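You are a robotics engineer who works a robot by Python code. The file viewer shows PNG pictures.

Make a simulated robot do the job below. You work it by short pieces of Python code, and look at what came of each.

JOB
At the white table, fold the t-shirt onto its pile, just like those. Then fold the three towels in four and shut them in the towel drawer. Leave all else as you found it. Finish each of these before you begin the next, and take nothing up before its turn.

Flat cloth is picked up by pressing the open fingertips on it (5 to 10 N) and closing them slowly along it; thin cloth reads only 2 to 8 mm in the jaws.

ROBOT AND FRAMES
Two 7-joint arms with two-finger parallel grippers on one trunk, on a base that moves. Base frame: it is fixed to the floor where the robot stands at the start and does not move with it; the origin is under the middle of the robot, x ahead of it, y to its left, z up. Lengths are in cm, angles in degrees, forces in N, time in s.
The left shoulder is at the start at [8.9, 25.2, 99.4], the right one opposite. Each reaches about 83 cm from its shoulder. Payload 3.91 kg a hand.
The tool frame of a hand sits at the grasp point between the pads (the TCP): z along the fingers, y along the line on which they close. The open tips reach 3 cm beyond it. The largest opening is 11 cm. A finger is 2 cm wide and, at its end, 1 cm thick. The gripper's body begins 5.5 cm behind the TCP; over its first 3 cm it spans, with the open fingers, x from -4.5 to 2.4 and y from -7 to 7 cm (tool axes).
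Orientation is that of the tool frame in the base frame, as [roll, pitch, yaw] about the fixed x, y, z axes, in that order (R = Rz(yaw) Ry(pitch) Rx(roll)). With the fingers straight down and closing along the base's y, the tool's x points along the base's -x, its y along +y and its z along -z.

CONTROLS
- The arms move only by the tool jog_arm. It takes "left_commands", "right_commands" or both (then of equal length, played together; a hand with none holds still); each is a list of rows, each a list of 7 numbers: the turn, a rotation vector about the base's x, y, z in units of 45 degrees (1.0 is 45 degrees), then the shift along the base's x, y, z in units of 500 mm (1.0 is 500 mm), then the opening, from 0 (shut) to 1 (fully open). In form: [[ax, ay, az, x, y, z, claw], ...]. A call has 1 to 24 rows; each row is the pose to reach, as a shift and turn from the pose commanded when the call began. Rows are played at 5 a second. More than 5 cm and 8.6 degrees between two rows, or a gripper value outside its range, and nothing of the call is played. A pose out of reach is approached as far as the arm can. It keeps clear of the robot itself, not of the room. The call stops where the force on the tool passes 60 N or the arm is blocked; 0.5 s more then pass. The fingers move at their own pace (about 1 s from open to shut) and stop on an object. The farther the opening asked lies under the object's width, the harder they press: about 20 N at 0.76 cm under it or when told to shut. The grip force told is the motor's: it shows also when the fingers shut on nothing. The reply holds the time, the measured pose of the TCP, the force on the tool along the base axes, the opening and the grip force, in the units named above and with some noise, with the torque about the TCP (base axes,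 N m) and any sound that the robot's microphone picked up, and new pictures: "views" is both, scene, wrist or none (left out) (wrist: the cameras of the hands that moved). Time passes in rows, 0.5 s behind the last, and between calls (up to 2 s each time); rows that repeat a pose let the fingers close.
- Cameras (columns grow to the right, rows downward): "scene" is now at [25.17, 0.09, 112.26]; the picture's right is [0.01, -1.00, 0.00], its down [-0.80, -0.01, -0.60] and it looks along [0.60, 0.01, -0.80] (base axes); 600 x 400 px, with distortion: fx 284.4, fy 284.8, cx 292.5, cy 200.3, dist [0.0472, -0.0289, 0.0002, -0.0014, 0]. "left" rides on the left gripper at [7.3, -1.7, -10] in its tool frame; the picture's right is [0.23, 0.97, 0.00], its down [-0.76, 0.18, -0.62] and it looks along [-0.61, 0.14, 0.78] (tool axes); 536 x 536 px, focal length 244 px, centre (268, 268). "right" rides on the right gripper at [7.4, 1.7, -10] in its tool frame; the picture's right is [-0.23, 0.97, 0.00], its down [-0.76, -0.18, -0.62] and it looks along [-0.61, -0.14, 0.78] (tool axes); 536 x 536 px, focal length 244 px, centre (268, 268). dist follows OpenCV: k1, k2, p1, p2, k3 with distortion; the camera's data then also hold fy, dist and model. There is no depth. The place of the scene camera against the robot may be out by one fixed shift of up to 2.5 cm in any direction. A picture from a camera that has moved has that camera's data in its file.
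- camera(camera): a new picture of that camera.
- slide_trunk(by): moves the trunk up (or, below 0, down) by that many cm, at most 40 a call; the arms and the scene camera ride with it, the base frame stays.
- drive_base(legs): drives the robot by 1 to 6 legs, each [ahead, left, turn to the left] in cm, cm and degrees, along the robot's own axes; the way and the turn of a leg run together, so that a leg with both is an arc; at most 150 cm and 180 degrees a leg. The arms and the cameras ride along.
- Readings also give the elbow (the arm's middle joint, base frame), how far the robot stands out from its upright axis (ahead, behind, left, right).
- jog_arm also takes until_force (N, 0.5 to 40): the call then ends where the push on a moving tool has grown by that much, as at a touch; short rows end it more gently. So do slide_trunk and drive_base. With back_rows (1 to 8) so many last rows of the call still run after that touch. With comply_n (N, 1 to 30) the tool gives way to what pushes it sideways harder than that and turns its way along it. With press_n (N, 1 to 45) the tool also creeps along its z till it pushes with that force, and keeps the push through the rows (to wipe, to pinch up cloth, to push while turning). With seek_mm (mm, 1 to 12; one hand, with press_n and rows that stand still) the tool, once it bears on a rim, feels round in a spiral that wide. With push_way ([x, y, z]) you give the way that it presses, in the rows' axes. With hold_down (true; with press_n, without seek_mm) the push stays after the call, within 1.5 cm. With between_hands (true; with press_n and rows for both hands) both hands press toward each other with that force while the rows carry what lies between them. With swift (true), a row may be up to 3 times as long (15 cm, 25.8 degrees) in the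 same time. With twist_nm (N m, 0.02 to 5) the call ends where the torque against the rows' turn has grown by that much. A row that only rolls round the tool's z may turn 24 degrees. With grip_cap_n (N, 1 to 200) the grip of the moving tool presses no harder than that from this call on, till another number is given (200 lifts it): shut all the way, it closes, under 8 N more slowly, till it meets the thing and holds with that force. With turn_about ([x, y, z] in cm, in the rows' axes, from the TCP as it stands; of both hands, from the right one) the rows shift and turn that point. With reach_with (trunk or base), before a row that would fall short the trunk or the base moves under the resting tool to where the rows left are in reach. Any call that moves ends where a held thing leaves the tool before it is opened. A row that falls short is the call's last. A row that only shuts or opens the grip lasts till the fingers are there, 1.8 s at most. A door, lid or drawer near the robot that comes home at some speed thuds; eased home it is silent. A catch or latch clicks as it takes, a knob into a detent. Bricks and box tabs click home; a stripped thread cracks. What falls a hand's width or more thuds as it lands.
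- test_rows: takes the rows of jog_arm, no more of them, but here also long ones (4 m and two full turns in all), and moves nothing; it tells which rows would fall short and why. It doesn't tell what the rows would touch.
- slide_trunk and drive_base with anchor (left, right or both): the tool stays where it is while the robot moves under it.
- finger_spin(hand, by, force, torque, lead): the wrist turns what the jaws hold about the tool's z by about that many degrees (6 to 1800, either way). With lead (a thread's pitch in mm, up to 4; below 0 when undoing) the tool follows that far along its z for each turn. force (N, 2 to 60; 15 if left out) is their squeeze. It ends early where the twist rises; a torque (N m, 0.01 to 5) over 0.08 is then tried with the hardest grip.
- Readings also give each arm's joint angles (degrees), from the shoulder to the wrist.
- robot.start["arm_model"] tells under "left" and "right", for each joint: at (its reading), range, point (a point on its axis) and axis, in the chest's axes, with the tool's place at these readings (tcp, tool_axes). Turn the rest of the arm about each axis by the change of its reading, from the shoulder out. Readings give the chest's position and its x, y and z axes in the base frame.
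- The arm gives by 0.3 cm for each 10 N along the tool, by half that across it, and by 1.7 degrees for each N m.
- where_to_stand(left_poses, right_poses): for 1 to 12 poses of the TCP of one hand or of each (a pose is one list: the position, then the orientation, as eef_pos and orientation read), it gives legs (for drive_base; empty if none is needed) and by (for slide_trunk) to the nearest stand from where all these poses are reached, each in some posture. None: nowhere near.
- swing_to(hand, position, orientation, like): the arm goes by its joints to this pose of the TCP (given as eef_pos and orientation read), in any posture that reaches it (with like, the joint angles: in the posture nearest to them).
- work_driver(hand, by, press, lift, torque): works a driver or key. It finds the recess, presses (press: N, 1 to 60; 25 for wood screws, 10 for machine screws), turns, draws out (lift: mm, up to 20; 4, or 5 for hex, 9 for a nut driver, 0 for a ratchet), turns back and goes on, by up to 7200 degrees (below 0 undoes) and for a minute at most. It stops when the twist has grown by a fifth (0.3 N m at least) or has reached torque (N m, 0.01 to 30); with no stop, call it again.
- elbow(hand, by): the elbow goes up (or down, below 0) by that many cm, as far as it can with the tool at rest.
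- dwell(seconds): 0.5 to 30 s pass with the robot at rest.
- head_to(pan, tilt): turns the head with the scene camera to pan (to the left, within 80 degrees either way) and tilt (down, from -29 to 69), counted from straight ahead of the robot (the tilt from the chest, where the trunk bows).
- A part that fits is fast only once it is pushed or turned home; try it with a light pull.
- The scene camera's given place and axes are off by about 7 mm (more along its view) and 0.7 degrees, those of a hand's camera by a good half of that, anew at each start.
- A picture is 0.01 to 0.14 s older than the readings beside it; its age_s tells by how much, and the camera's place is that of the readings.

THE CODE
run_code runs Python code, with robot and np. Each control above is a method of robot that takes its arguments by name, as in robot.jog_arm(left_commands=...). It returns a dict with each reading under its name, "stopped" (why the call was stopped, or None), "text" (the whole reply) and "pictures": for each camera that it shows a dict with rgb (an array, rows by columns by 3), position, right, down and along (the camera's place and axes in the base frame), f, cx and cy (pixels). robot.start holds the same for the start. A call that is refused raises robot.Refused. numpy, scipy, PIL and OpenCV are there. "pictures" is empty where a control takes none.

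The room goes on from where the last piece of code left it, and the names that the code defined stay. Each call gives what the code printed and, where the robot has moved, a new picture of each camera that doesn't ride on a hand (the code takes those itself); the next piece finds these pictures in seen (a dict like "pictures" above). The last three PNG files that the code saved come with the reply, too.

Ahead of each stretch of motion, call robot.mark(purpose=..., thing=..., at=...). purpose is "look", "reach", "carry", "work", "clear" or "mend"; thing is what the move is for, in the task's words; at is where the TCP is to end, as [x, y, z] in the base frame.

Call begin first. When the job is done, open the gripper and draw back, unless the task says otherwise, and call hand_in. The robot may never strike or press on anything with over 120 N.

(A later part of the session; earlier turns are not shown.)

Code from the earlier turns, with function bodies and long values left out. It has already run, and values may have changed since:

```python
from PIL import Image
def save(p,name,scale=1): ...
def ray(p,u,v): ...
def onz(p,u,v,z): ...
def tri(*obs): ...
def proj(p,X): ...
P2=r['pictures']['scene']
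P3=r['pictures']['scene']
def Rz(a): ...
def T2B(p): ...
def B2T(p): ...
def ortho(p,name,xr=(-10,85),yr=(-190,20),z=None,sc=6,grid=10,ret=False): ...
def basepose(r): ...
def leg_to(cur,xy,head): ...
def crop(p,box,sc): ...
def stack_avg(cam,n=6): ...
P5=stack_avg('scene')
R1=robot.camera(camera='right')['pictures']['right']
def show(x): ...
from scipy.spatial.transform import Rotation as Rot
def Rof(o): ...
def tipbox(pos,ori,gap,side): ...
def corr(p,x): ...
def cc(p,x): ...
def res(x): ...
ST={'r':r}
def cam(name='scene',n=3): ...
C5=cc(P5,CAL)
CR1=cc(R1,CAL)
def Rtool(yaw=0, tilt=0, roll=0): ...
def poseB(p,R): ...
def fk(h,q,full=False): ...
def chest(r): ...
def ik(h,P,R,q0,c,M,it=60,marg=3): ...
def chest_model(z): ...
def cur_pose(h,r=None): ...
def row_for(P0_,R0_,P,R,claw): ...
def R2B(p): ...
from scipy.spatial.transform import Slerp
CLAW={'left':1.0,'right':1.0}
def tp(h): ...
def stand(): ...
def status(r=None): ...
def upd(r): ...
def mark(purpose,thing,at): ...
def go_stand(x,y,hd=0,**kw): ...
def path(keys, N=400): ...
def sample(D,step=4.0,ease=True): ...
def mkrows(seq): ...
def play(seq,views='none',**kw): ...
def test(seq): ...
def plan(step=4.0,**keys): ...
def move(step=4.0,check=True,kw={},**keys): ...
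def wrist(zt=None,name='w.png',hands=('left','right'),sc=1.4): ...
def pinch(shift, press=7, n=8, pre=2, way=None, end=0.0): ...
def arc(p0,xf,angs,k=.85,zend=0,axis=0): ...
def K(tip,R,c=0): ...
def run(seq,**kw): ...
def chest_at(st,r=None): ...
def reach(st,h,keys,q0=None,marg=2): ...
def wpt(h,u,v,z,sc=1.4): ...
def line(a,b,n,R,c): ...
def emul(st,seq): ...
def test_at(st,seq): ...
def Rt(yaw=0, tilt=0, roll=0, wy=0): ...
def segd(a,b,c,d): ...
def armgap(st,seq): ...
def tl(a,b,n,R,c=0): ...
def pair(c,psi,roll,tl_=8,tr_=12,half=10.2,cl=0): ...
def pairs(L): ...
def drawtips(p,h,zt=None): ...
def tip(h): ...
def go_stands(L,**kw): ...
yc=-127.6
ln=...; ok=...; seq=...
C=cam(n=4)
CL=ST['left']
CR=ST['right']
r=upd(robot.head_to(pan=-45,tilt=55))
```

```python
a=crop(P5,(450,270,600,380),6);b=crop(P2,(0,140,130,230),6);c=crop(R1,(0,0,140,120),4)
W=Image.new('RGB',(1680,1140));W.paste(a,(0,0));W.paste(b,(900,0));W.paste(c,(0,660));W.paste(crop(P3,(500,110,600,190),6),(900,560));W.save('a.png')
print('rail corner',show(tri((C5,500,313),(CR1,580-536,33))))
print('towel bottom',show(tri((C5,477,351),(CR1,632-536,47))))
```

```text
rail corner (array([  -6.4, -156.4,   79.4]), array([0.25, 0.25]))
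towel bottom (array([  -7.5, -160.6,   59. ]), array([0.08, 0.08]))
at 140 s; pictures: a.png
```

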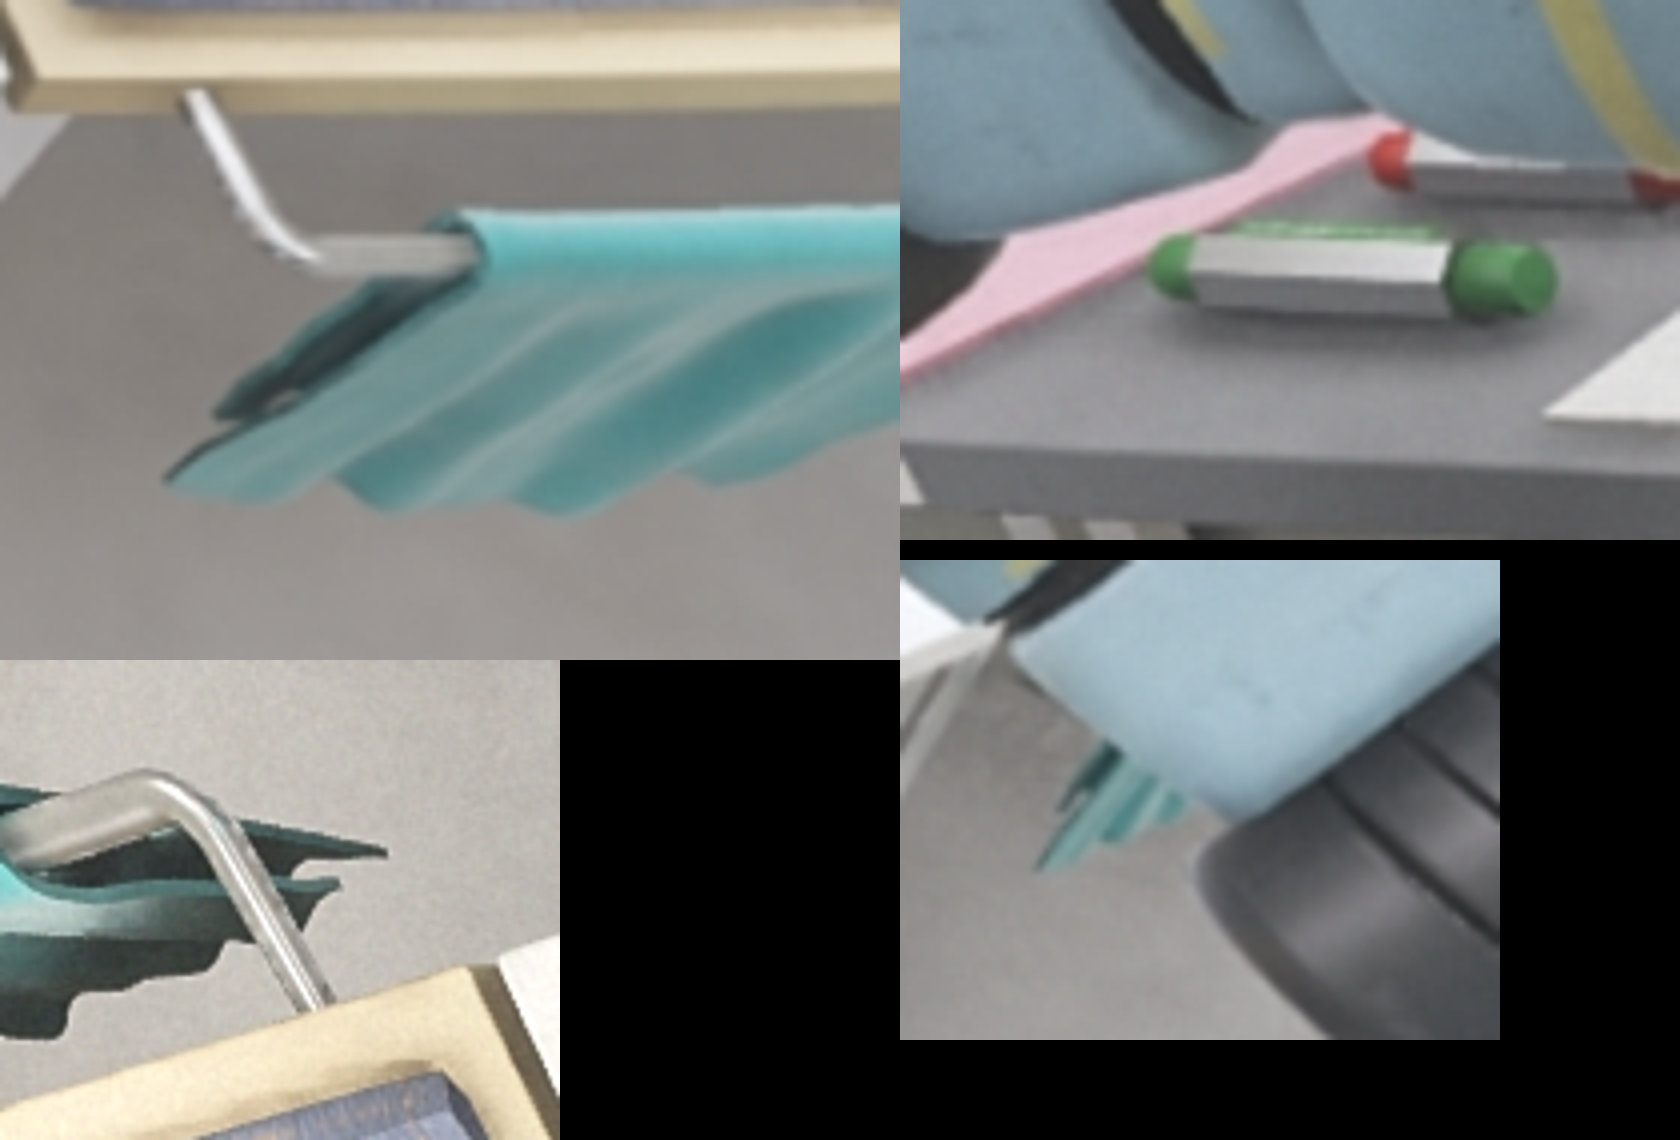

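```python
mark('reach','towels',[8,-50,99])
upd(robot.head_to(pan=0,tilt=50))
go_stand(-38,-22,0);status()
C=cam(n=4);save(C,'s.png',2)
ortho(C,'o.png',xr=(-10,85),yr=(-70,30),z=80.4,sc=10,grid=5)
```

```text
l p [ 6.93  7.14 98.96] zdir [ 0.  0. -1.] ydir [0. 1. 0.] F [-0.2  -0.68 -0.2 ] gap 5.62 gf 0.1 q [135.8, 62.2, -80.5, 115.7, 104.3, -105.8, 55.8]
r p [  6.68 -55.8   99.03] zdir [ 0.  0. -1.] ydir [0. 1. 0.] F [ 0.   0.  -0.1] gap 5.62 gf 0.1 q [128.5, 63.7, -71.6, 115.0, 102.5, -109.7, 53.8]
t 150.5 stand [-37.83 -23.51  -0.08] chestz 105.6 stopped None {}
at 150 s; pictures: scene, s.png, o.png
```

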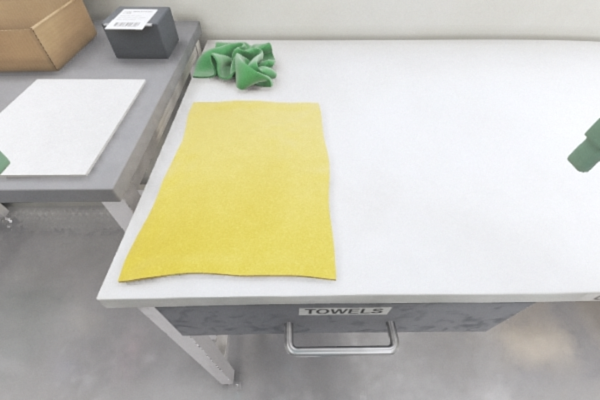

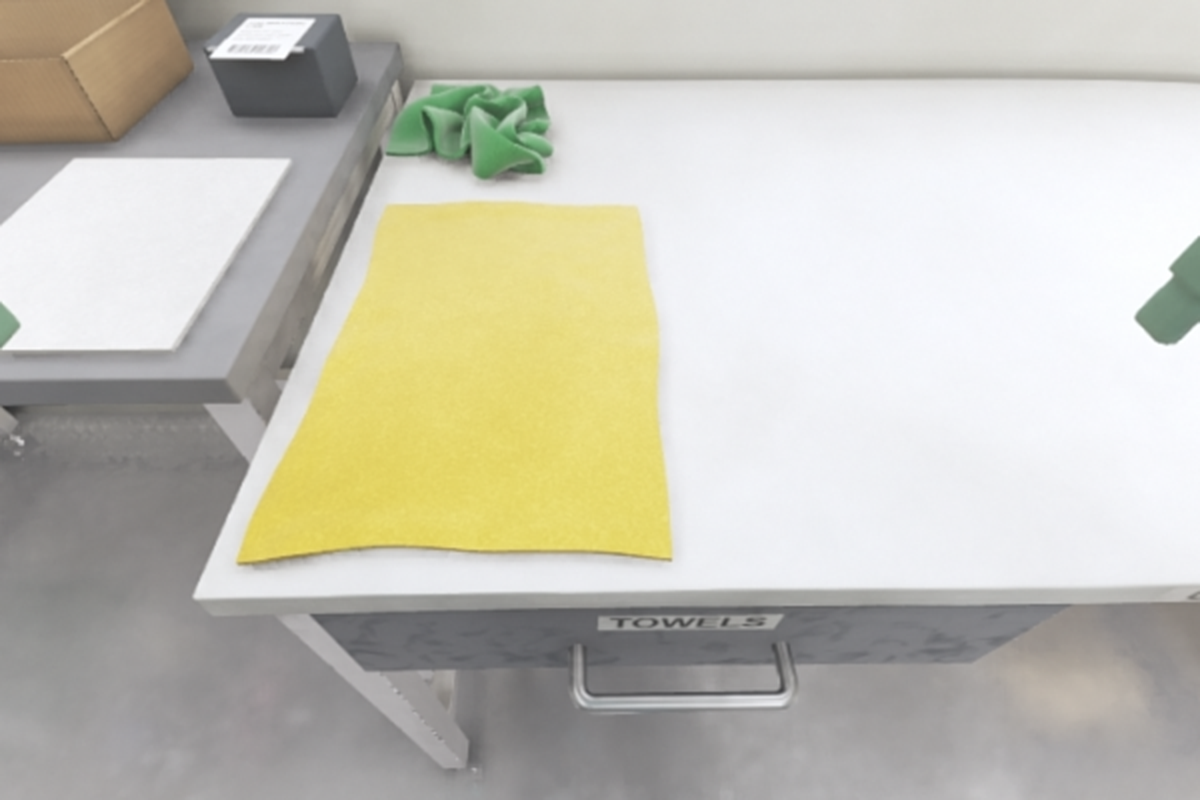

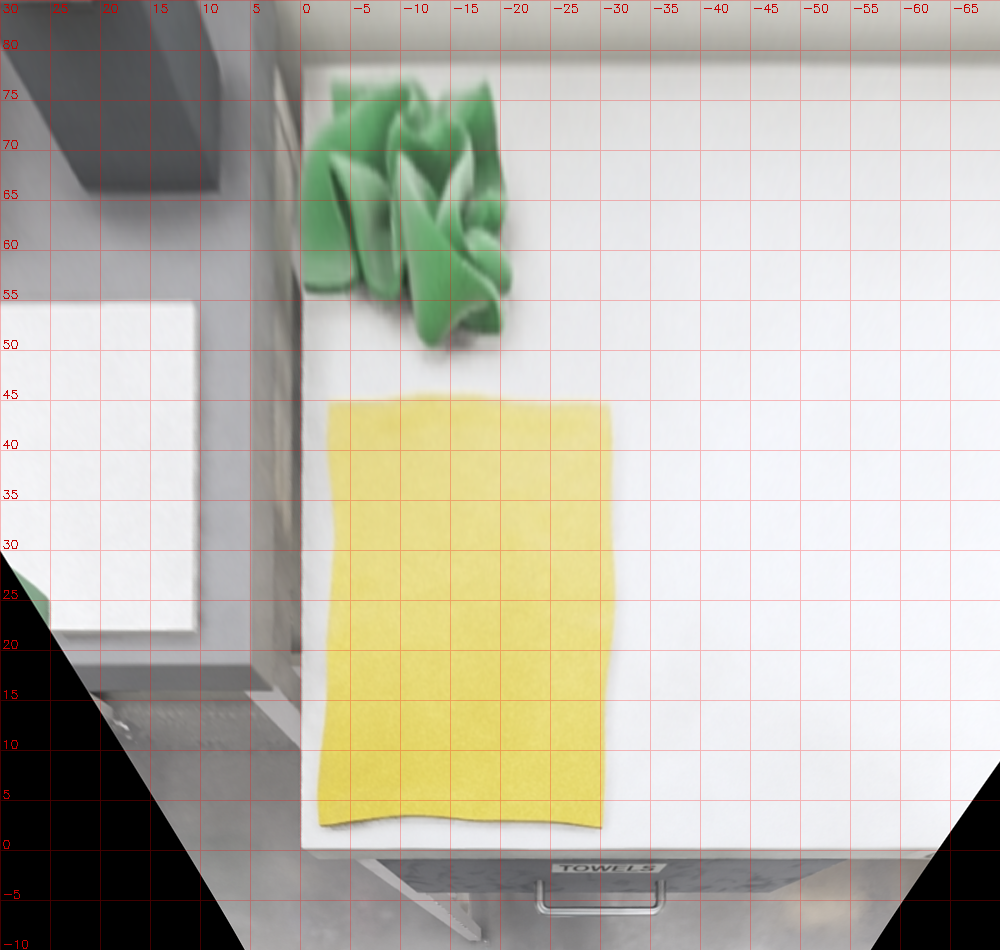

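```python
robot.mark(purpose="look",thing="towels",at=ST['r']['left_eef_pos'])
upd(robot.head_to(pan=35,tilt=32))
C2=cam(n=4);save(C2,'s.png',2.4)
ortho(C2,'o.png',xr=(0,85),yr=(-10,130),z=83,sc=9,grid=10)
wrist(hands=('left',),sc=2)
```

```text
at 152 s; pictures: scene, s.png, o.png, w.png
```

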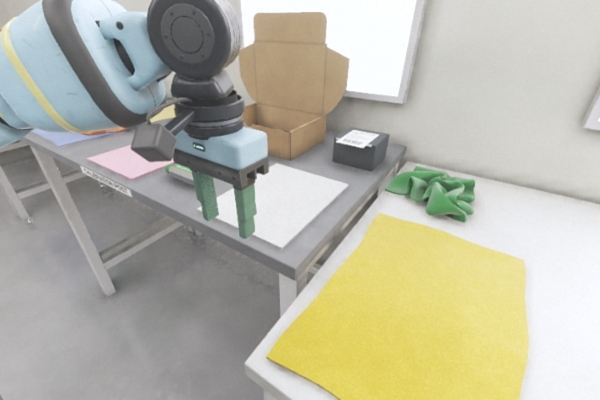

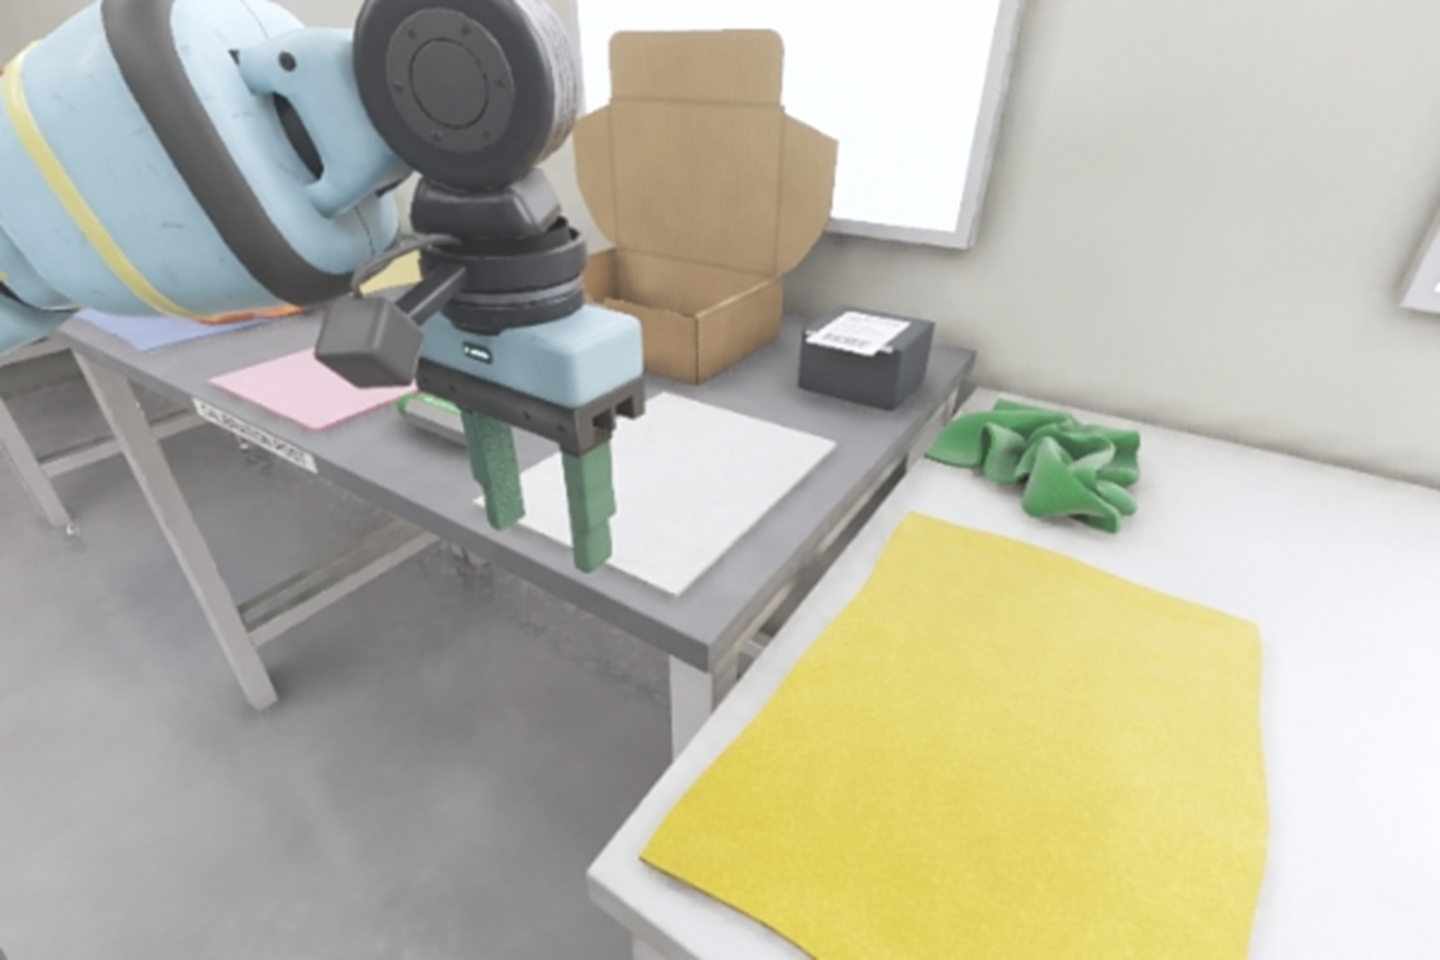

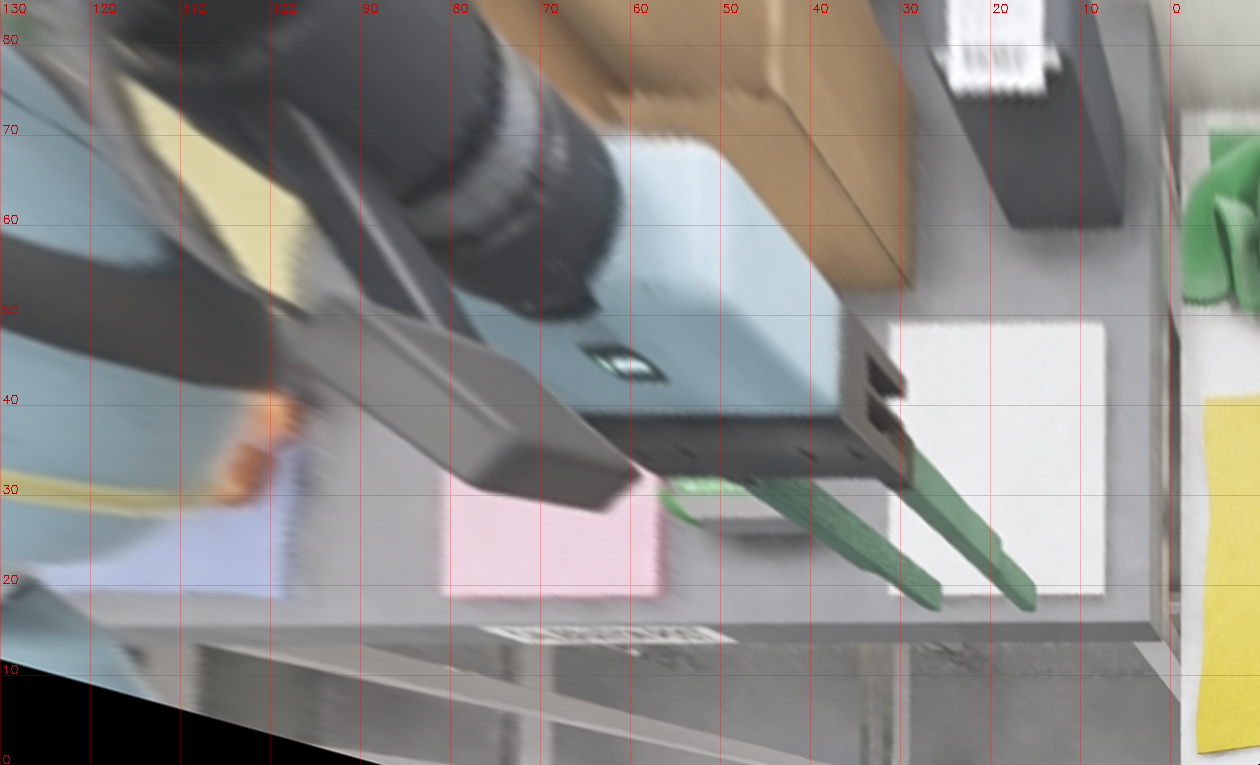

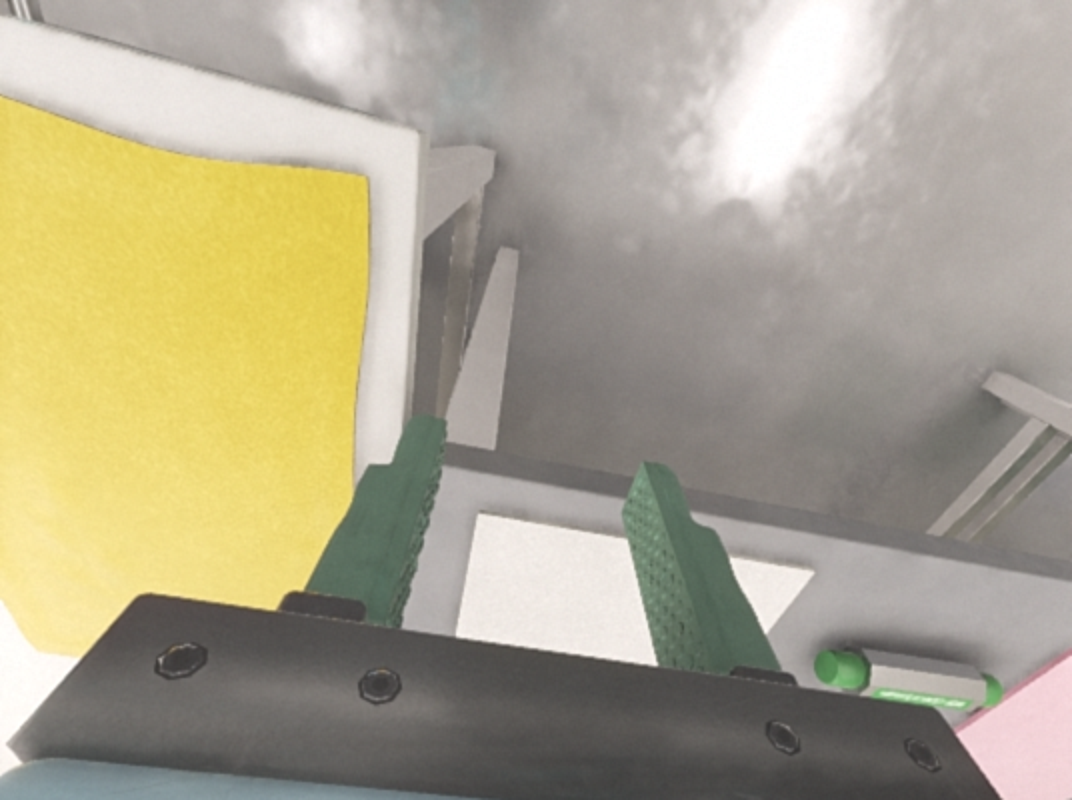

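```python
def Rx_(h,lean,tilt=0):
    # jaws close along table x; lean>0 points the fingers away from me; cameras on the outer sides
    return Rt(-90,tilt,lean) if h=='left' else Rt(90,tilt,-lean)
print(Rx_('left',30)[:,2],Rx_('right',30)[:,2])
for st in([-25,-21,0],[-23,-24,0]):
    test_at(st,{'left':[K([43.4,-5,88],Rx_('left',0)),K([43.4,-5,80.3],Rx_('left',-4)),K([33,-5,96],Rx_('left',15))],'right':[K([43.4,-28.6,88],Rx_('right',0)),K([43.4,-28.6,80.3],Rx_('right',-4)),K([33,-28.6,96],Rx_('right',15))]})
for st in([-45,-21,0],[-50,-21,0]):
    test_at(st,{'left':[K([12,-5,94],Rx_('left',30)),K([5,-5,82.5],Rx_('left',60)),K([0,-5,83],Rx_('left',55))],'right':[K([12,-28.6,94],Rx_('right',30)),K([5,-28.6,82.5],Rx_('right',60)),K([0,-28.6,83],Rx_('right',55))]})
```

```text
[ 0.5   0.   -0.87] [ 0.5  -0.   -0.87]
[-25, -21, 0] every row is in reach
[-23, -24, 0] every row is in reach
[-45, -21, 0] left hand would fall short: row 3 (row 3: joint 4 at its end (1 is at the shoulder); short by 3.5 cm and 3.0 degrees; the last pose is in reach with the trunk moved by 5.0 cm; with reach_with the robot looks for a place from which the rows are in reach)
[-50, -21, 0] every row is in reach
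at 152 s; pictures: scene
```

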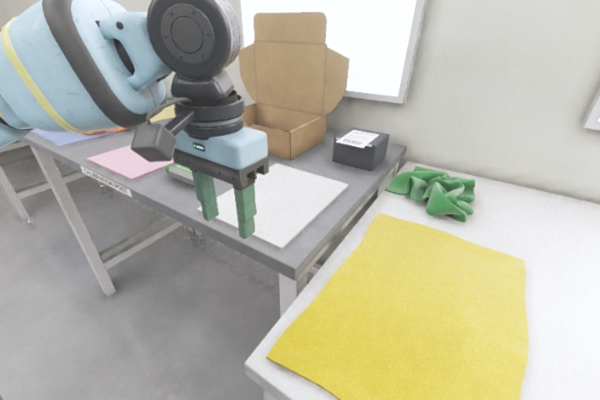

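```python
mark('reach','yellow towel',[43.4,-5,85])
upd(robot.head_to(pan=0,tilt=50))
go_stand(-25,-22,0)
move(left=[K([38,-3.5,90],Rt(-70,0,0),.35),K([43.3,-5.0,82.3],Rx_('left',-4),.32)],right=[K([38,-33,90],Rt(70,0,0),.35),K([43.3,-28.6,82.3],Rx_('right',-4),.32)])
status();wrist(80.2)
```

```text
13 rows; every row is in reach
>> ["left joints allow a turn about the tool's z of: [110.0, -230.0]", "right joints allow a turn about the tool's z of: [240.0, -110.0]"]
l p [43.49 -5.03 85.31] zdir [-0.07  0.01 -1.  ] ydir [ 1.   -0.   -0.07] F [ 0.05 -0.13  0.3 ] gap 3.53 gf 0.0 q [121.6, 11.5, -85.8, 40.1, 87.7, -94.9, -61.5]
r p [ 43.36 -28.73  85.46] zdir [-0.07  0.   -1.  ] ydir [-1.    0.01  0.07] F [-0.08 -0.18  0.  ] gap 3.53 gf 0.1 q [122.4, -12.1, -81.3, 9.8, 82.6, -94.5, -67.8]
t 158.2 stand [-24.6  -21.91   0.02] chestz 105.62 stopped None {}
at 158 s; pictures: scene, w.png
```

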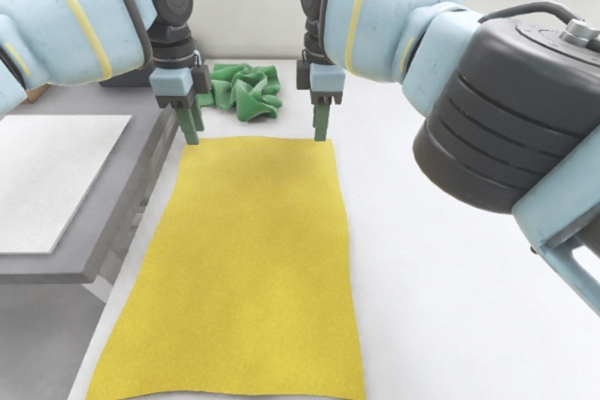

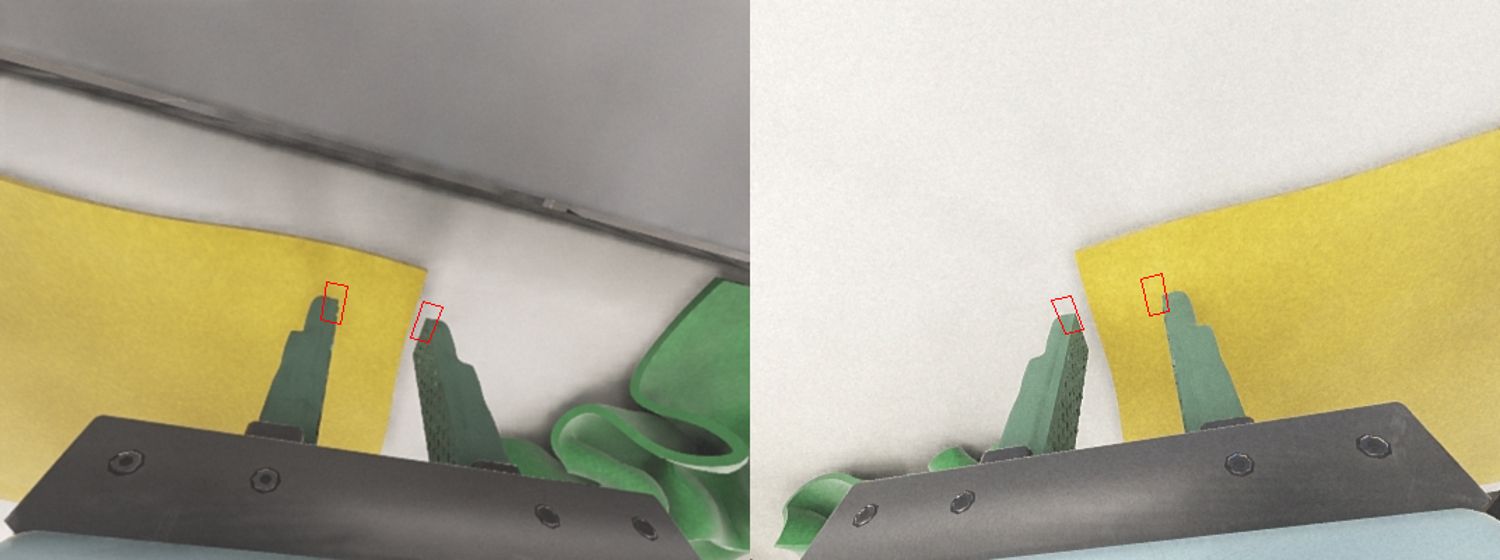

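```python
mark('work','yellow towel',[42,-5,83.5])
run({'left':[K([43.3,-4.8,81.0],Rx_('left',-4),.32)],'right':[K([43.3,-28.8,80.8],Rx_('right',-4),.32)]})
def scoop(spec,press=7,n=6,pre=4,**kw):
    # spec: hand -> (shift of the tips while closing, final rotation or None)
    seq={}
    for h,(sv,R1) in spec.items():
        t0=tip(h);R0=tp(h)[1];c0=CLAW[h];R1=R0 if R1 is None else R1
        sl=Slerp([0,1],Rot.from_matrix([R0,R1]))
        seq[h]=[K(t0,R0,c0)]*pre+[K(t0+np.array(sv,float)*f,sl(f).as_matrix(),c0*(1-f)) for f in np.arange(1,n+1)/n]+[K(t0+np.array(sv,float),R1,0)]
    return play(seq,press_n=press,push_way=[0,0,-1.],**kw)
scoop({'left':([-1.4,0,0],Rx_('left',-6)),'right':([-1.4,0,0],Rx_('right',-6))})
status();print(tip('left'),tip('right'));wrist()
```

```text
1 rows; every row is in reach
>> ["left joints allow a turn about the tool's z of: [110.0, -230.0]", "right joints allow a turn about the tool's z of: [0.0, -70.0]"]
>> ["left joints allow a turn about the tool's z of: [110.0, -230.0]", "right joints allow a turn about the tool's z of: [230.0, -110.0]"]
l p [42.26 -4.78 83.49] zdir [-0.1  -0.   -0.99] ydir [ 0.99  0.   -0.1 ] F [ 1.57 -1.15  6.6 ] gap 0.65 gf 5.0 q [120.1, 13.7, -86.9, 44.0, 89.4, -94.3, -59.5]
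r p [ 42.15 -28.79  82.85] zdir [-0.1  0.  -1. ] ydir [-1.  -0.   0.1] F [0.78 0.75 7.2 ] gap 0.43 gf 19.9 q [119.9, -4.6, -86.6, 25.4, 88.2, -93.5, -60.1]
t 161.8 stand [-24.6  -21.91   0.02] chestz 105.62 stopped None {}
[41.96 -4.79 80.51] [ 41.85 -28.78  79.86]
at 162 s; pictures: scene, w.png
```

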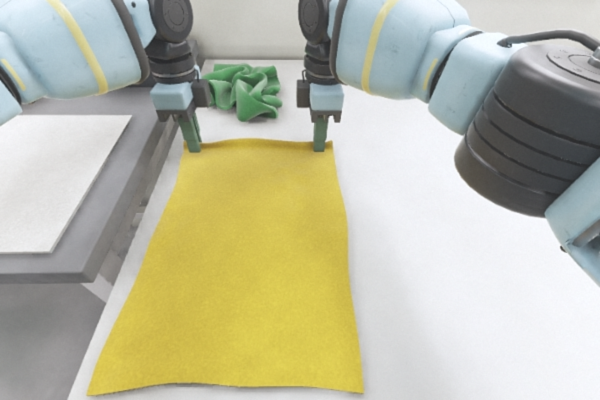

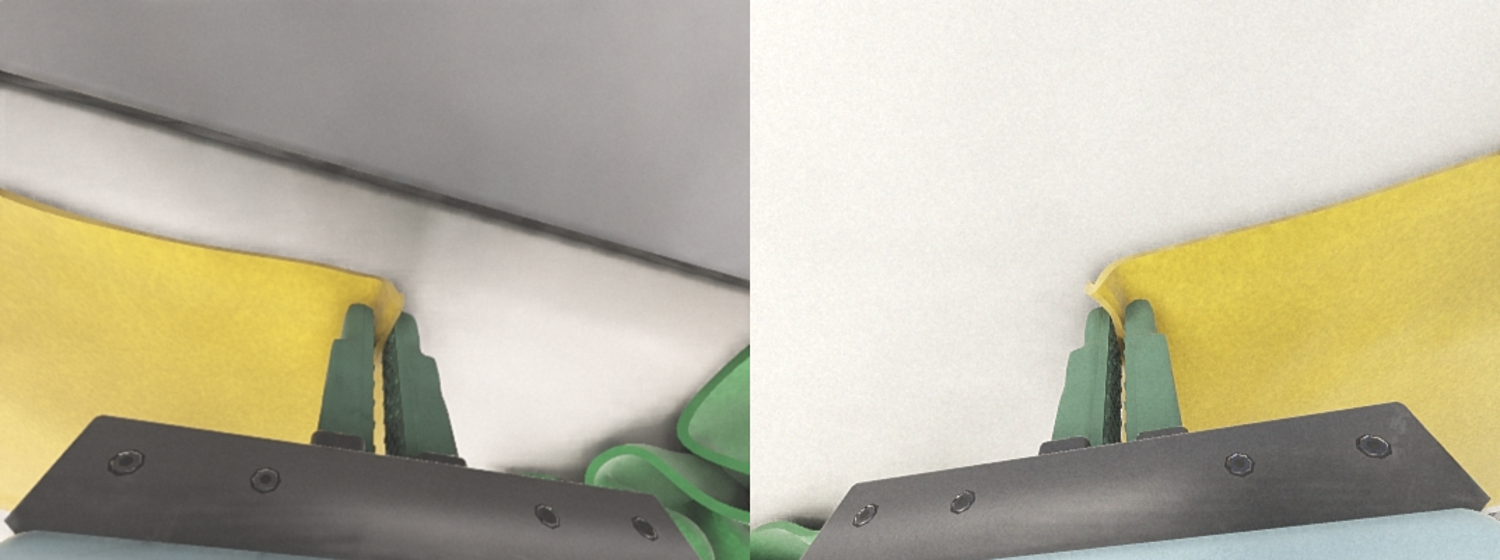

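```python
mark('work','yellow towel',[3,-4,84])
def both(L,yl,yr): return dict(left=[K([x,yl+dy,z],Rx_('left',ln),c) for x,z,ln,dy,c in L],right=[K([x,yr+dy,z-.5],Rx_('right',ln),c) for x,z,ln,dy,c in L])
move(step=3,**both([(40.5,85.5,2,0,0),(35.5,93,20,.3,0)],-4.8,-28.8))
go_stand(-48.5,-22,0)
status()
move(step=2.5,**both([(8.3,88.5,40,.6,0),(6,83.3,58,.8,0)],-4.8,-28.8))
status();wrist()
C=cam();ortho(C,'o.png',xr=(-5,35),yr=(-40,5),z=80.6,sc=18,grid=5)
```

```text
6 rows; every row is in reach
>> ["left joints allow a turn about the tool's z of: [140.0, -200.0]", "right joints allow a turn about the tool's z of: [200.0, -150.0]"]
l p [10.67 -4.37 95.42] zdir [ 0.34  0.01 -0.94] ydir [0.94 0.01 0.34] F [-0.01 -0.98 -0.1 ] gap 0.61 gf 4.2 q [130.0, 37.0, -84.1, 98.6, 79.2, -89.8, -28.7]
r p [ 10.76 -28.35  94.94] zdir [ 0.34  0.   -0.94] ydir [-0.94 -0.   -0.34] F [-0.18  0.08  0.3 ] gap 0.43 gf 20.2 q [130.3, 20.7, -85.3, 90.7, 78.0, -90.3, -20.5]
t 165.7 stand [-48.63 -22.08   0.02] chestz 105.59 stopped None {}
8 rows; every row is in reach
>> ["left joints allow a turn about the tool's z of: [210.0, -260.0]", "right joints allow a turn about the tool's z of: [240.0, -230.0]"]
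l p [ 3.48 -4.04 84.84] zdir [ 0.85 -0.   -0.53] ydir [0.53 0.   0.85] F [-1.99 -1.74  0.2 ] gap 0.61 gf 3.9 q [112.9, 48.5, -99.5, 134.4, 14.5, -83.7, 4.9]
r p [  3.43 -27.97  84.35] zdir [ 0.85  0.   -0.53] ydir [-0.53  0.   -0.85] F [-0.08 -0.18  1.5 ] gap 0.43 gf 20.1 q [120.1, 23.4, -106.5, 124.3, 21.5, -93.7, 17.9]
t 167.7 stand [-48.67 -22.08   0.02] chestz 105.63 stopped None {}
at 168 s; pictures: scene, w.png, o.png
```

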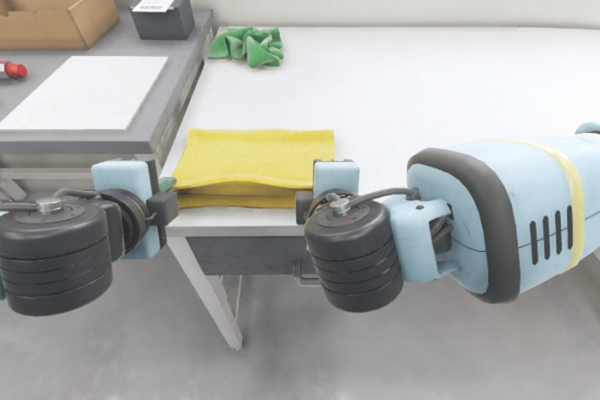

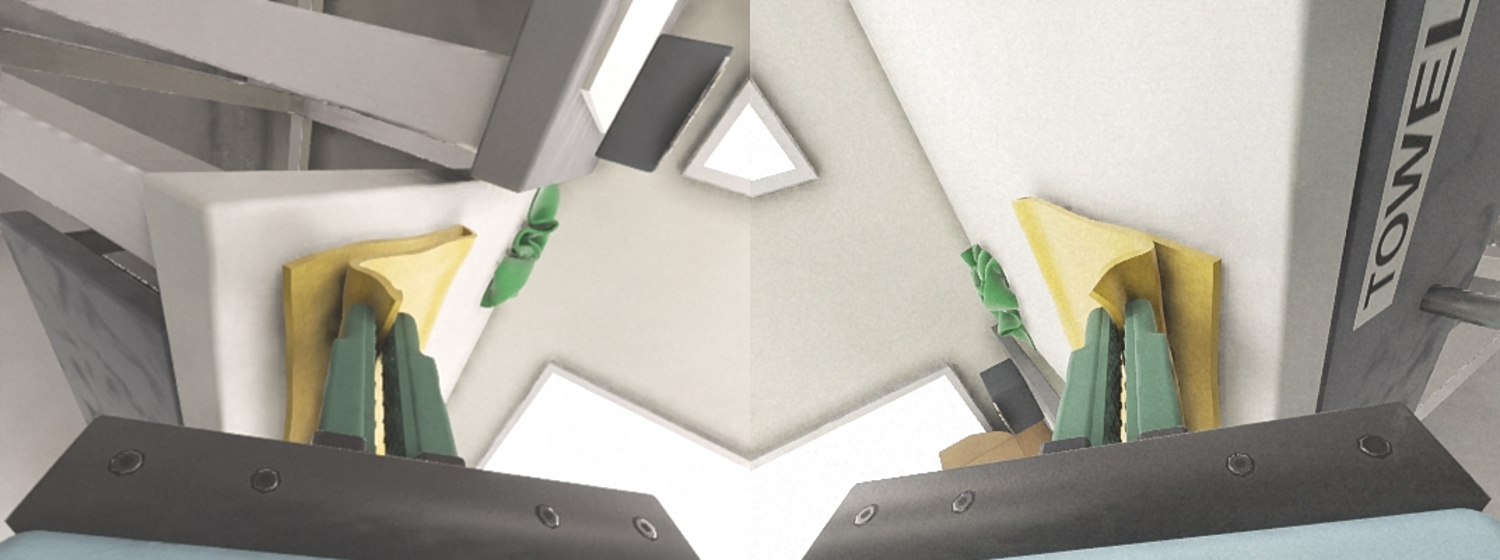

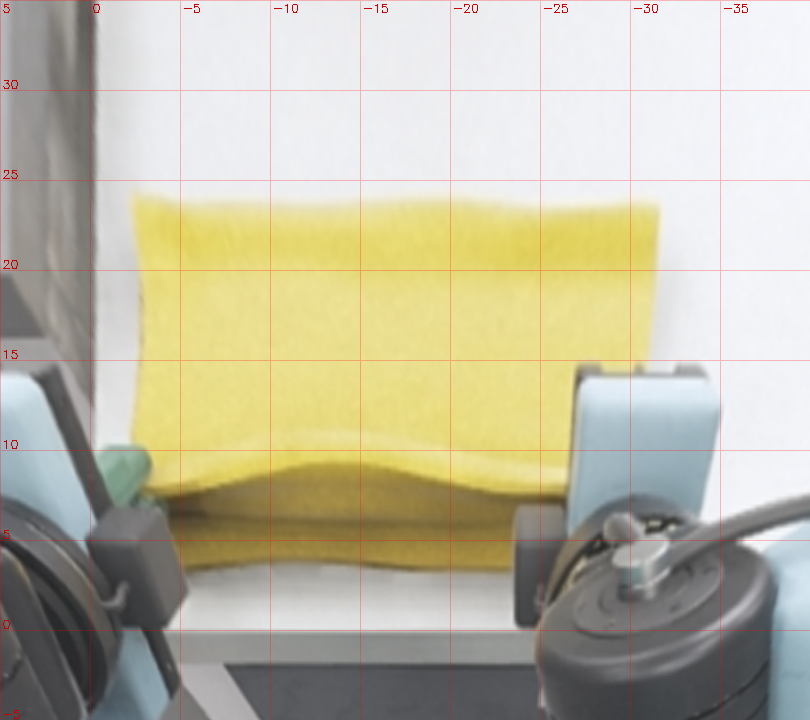

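```python
CL=ST['left'];CR=ST['right']
print('crease L',show(tri((C,189,129.5),(CL,473/1.4,234/1.4))),wpt('left',465,226,80.3))
print('crease R',show(tri((C,334,131),(CR,(1014-750)/1.4,201/1.4))),wpt('right',1028,197,80.1))
print('near L',wpt('left',290,268,80.7),'near R',wpt('right',1214,262,80.3))
print(tip('left'),tip('right'))
crop(CL,(180,140,360,300),5).save('a.png')
```

```text
crease L (array([22.8, -2.7, 81.3]), array([0.15, 0.15])) [23.73 -2.47 80.3 ]
crease R (array([ 23.1, -31.8,  80.6]), array([0.01, 0.01])) [ 20.86 -31.98  80.1 ]
near L [ 2.94 -1.34 80.7 ] near R [  1.96 -30.74  80.3 ]
[ 6.02 -4.05 83.25] [  5.97 -27.97  82.76]
at 168 s; pictures: a.png
```

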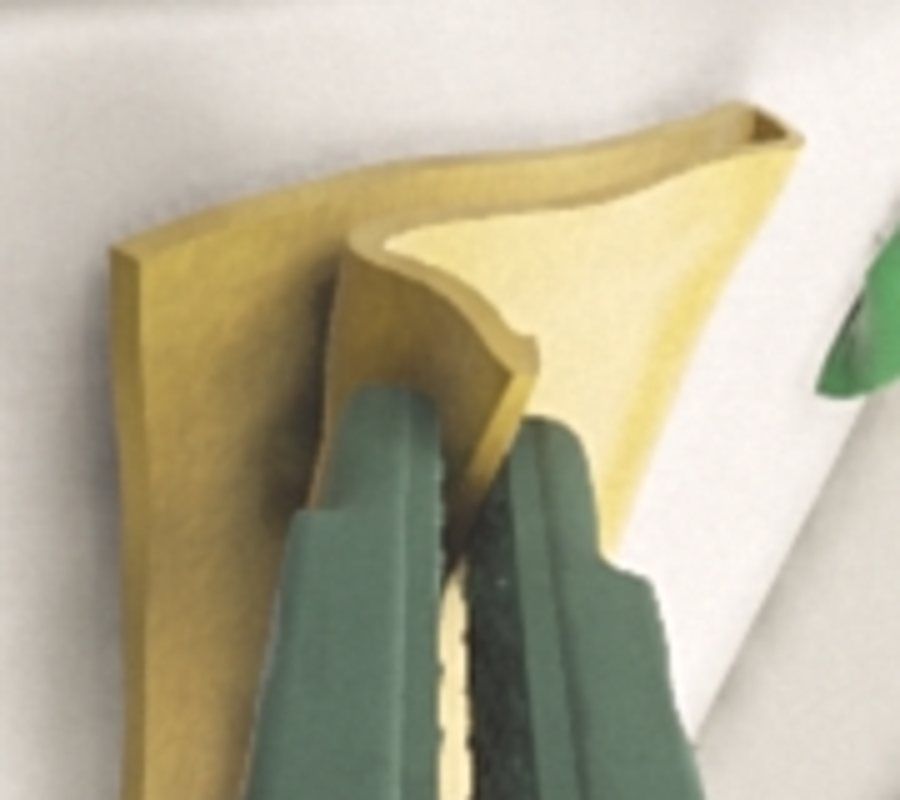

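```python
L=[(5.2,82.6,60,.8,0),(4.6,82.1,62,.8,0),(4.6,82.4,62,.8,.12),(4.2,82.7,62,.8,.2),(2.8,82.8,61,.8,.22),(1,83,58,.8,.22),(-.3,84.5,52,.8,.22),(0,87.5,45,.8,.22),(2,90.5,38,.8,.25)]
run(both(L,-4.8,-28.8))
status();wrist()
C=cam();ortho(C,'o.png',xr=(-5,35),yr=(-40,5),z=80.8,sc=18,grid=5)
```

```text
9 rows; left hand would fall short: row 7 (row 7: joint 4 at its end (1 is at the shoulder); short by 1.5 cm and 4.0 degrees; another posture of the arm reaches the last pose; with reach_with the robot looks for a place from which the rows are in reach)
NOT RUN
l p [ 3.48 -4.04 84.84] zdir [ 0.85 -0.   -0.53] ydir [0.53 0.   0.85] F [-1.99 -1.74  0.2 ] gap 0.61 gf 3.9 q [112.9, 48.5, -99.5, 134.4, 14.5, -83.7, 4.9]
r p [  3.43 -27.97  84.35] zdir [ 0.85  0.   -0.53] ydir [-0.53  0.   -0.85] F [-0.08 -0.18  1.5 ] gap 0.43 gf 20.1 q [120.1, 23.4, -106.5, 124.3, 21.5, -93.7, 17.9]
t 167.7 stand [-48.67 -22.08   0.02] chestz 105.63 stopped None {}
at 168 s; pictures: scene, w.png, o.png
```

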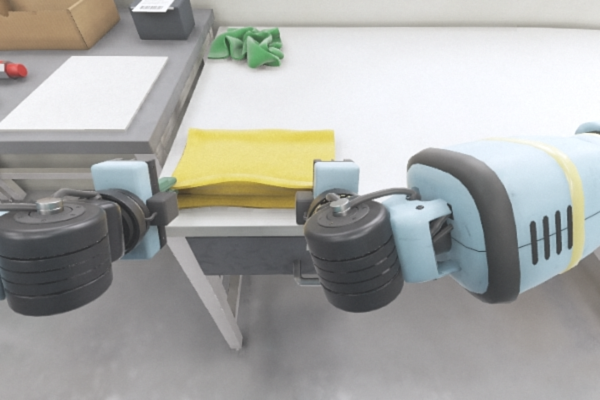

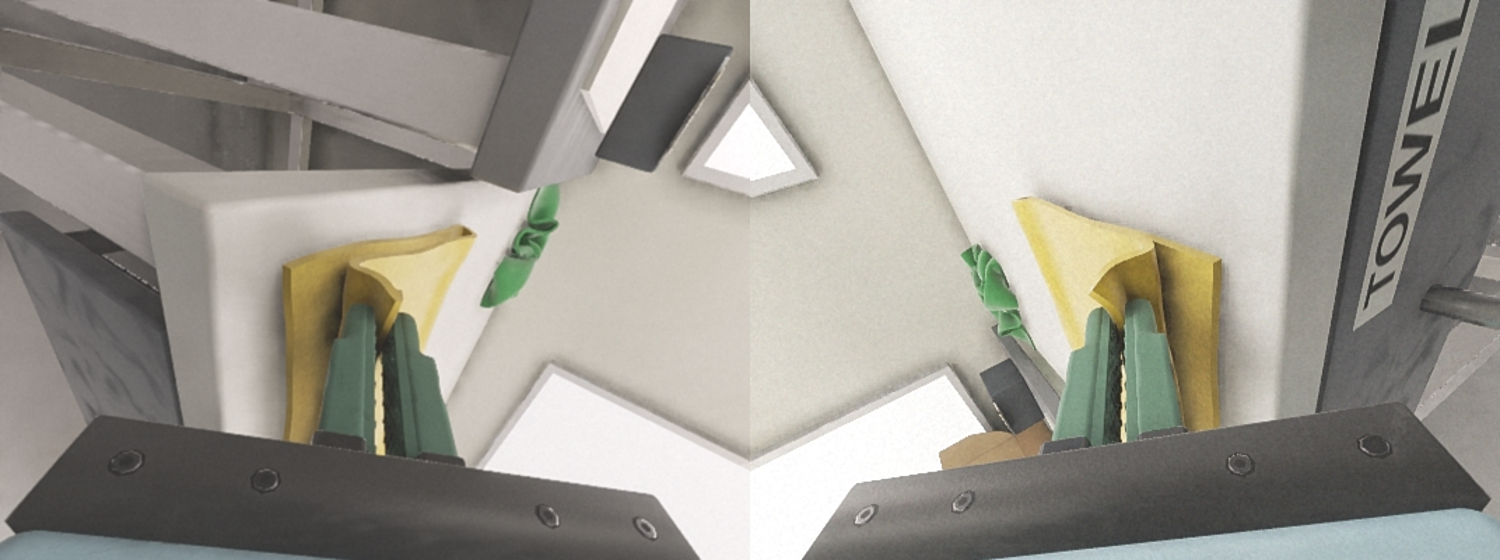

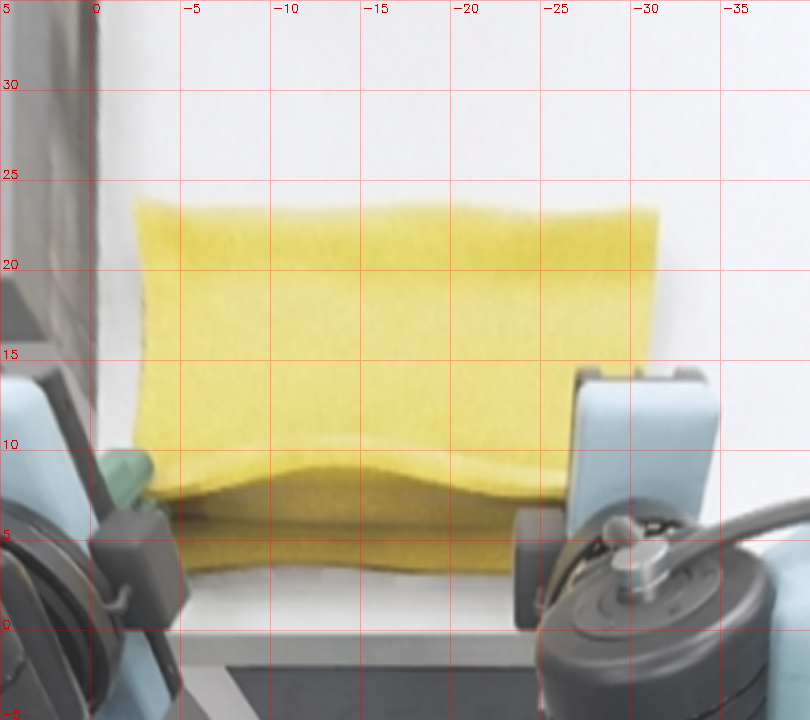

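```python
L=[(5.2,82.6,60,.8,0),(4.6,82.1,61,.8,0),(4.6,82.4,61,.8,.12),(4.2,82.7,60,.8,.2),(2.8,82.8,57,.8,.22),(1.2,83,51,.8,.22),(.5,84.3,44,.8,.22),(1.2,87.3,37,.8,.22),(3.5,90.5,30,.8,.25)]
if run(both(L,-4.8,-28.8)):
    status();wrist()
    C=cam();ortho(C,'o.png',xr=(-5,35),yr=(-40,5),z=80.8,sc=18,grid=5)
```

```text
9 rows; every row is in reach
>> ["left joints allow a turn about the tool's z of: [160.0, -190.0]", "right joints allow a turn about the tool's z of: [180.0, -180.0]"]
l p [ 1.98 -3.92 93.18] zdir [ 0.5   0.   -0.87] ydir [0.87 0.   0.5 ] F [-0.91 -0.8   0.1 ] gap 2.74 gf 0.1 q [126.6, 47.0, -83.7, 126.4, 67.6, -90.0, -11.6]
r p [  2.01 -27.97  92.68] zdir [ 0.5  -0.   -0.87] ydir [-0.87 -0.   -0.5 ] F [-0.34 -0.51  0.5 ] gap 2.74 gf 0.0 q [126.8, 25.3, -85.3, 117.2, 65.7, -94.7, -0.2]
t 170.2 stand [-48.68 -22.09   0.02] chestz 105.61 stopped None {}
at 170 s; pictures: scene, w.png, o.png
```

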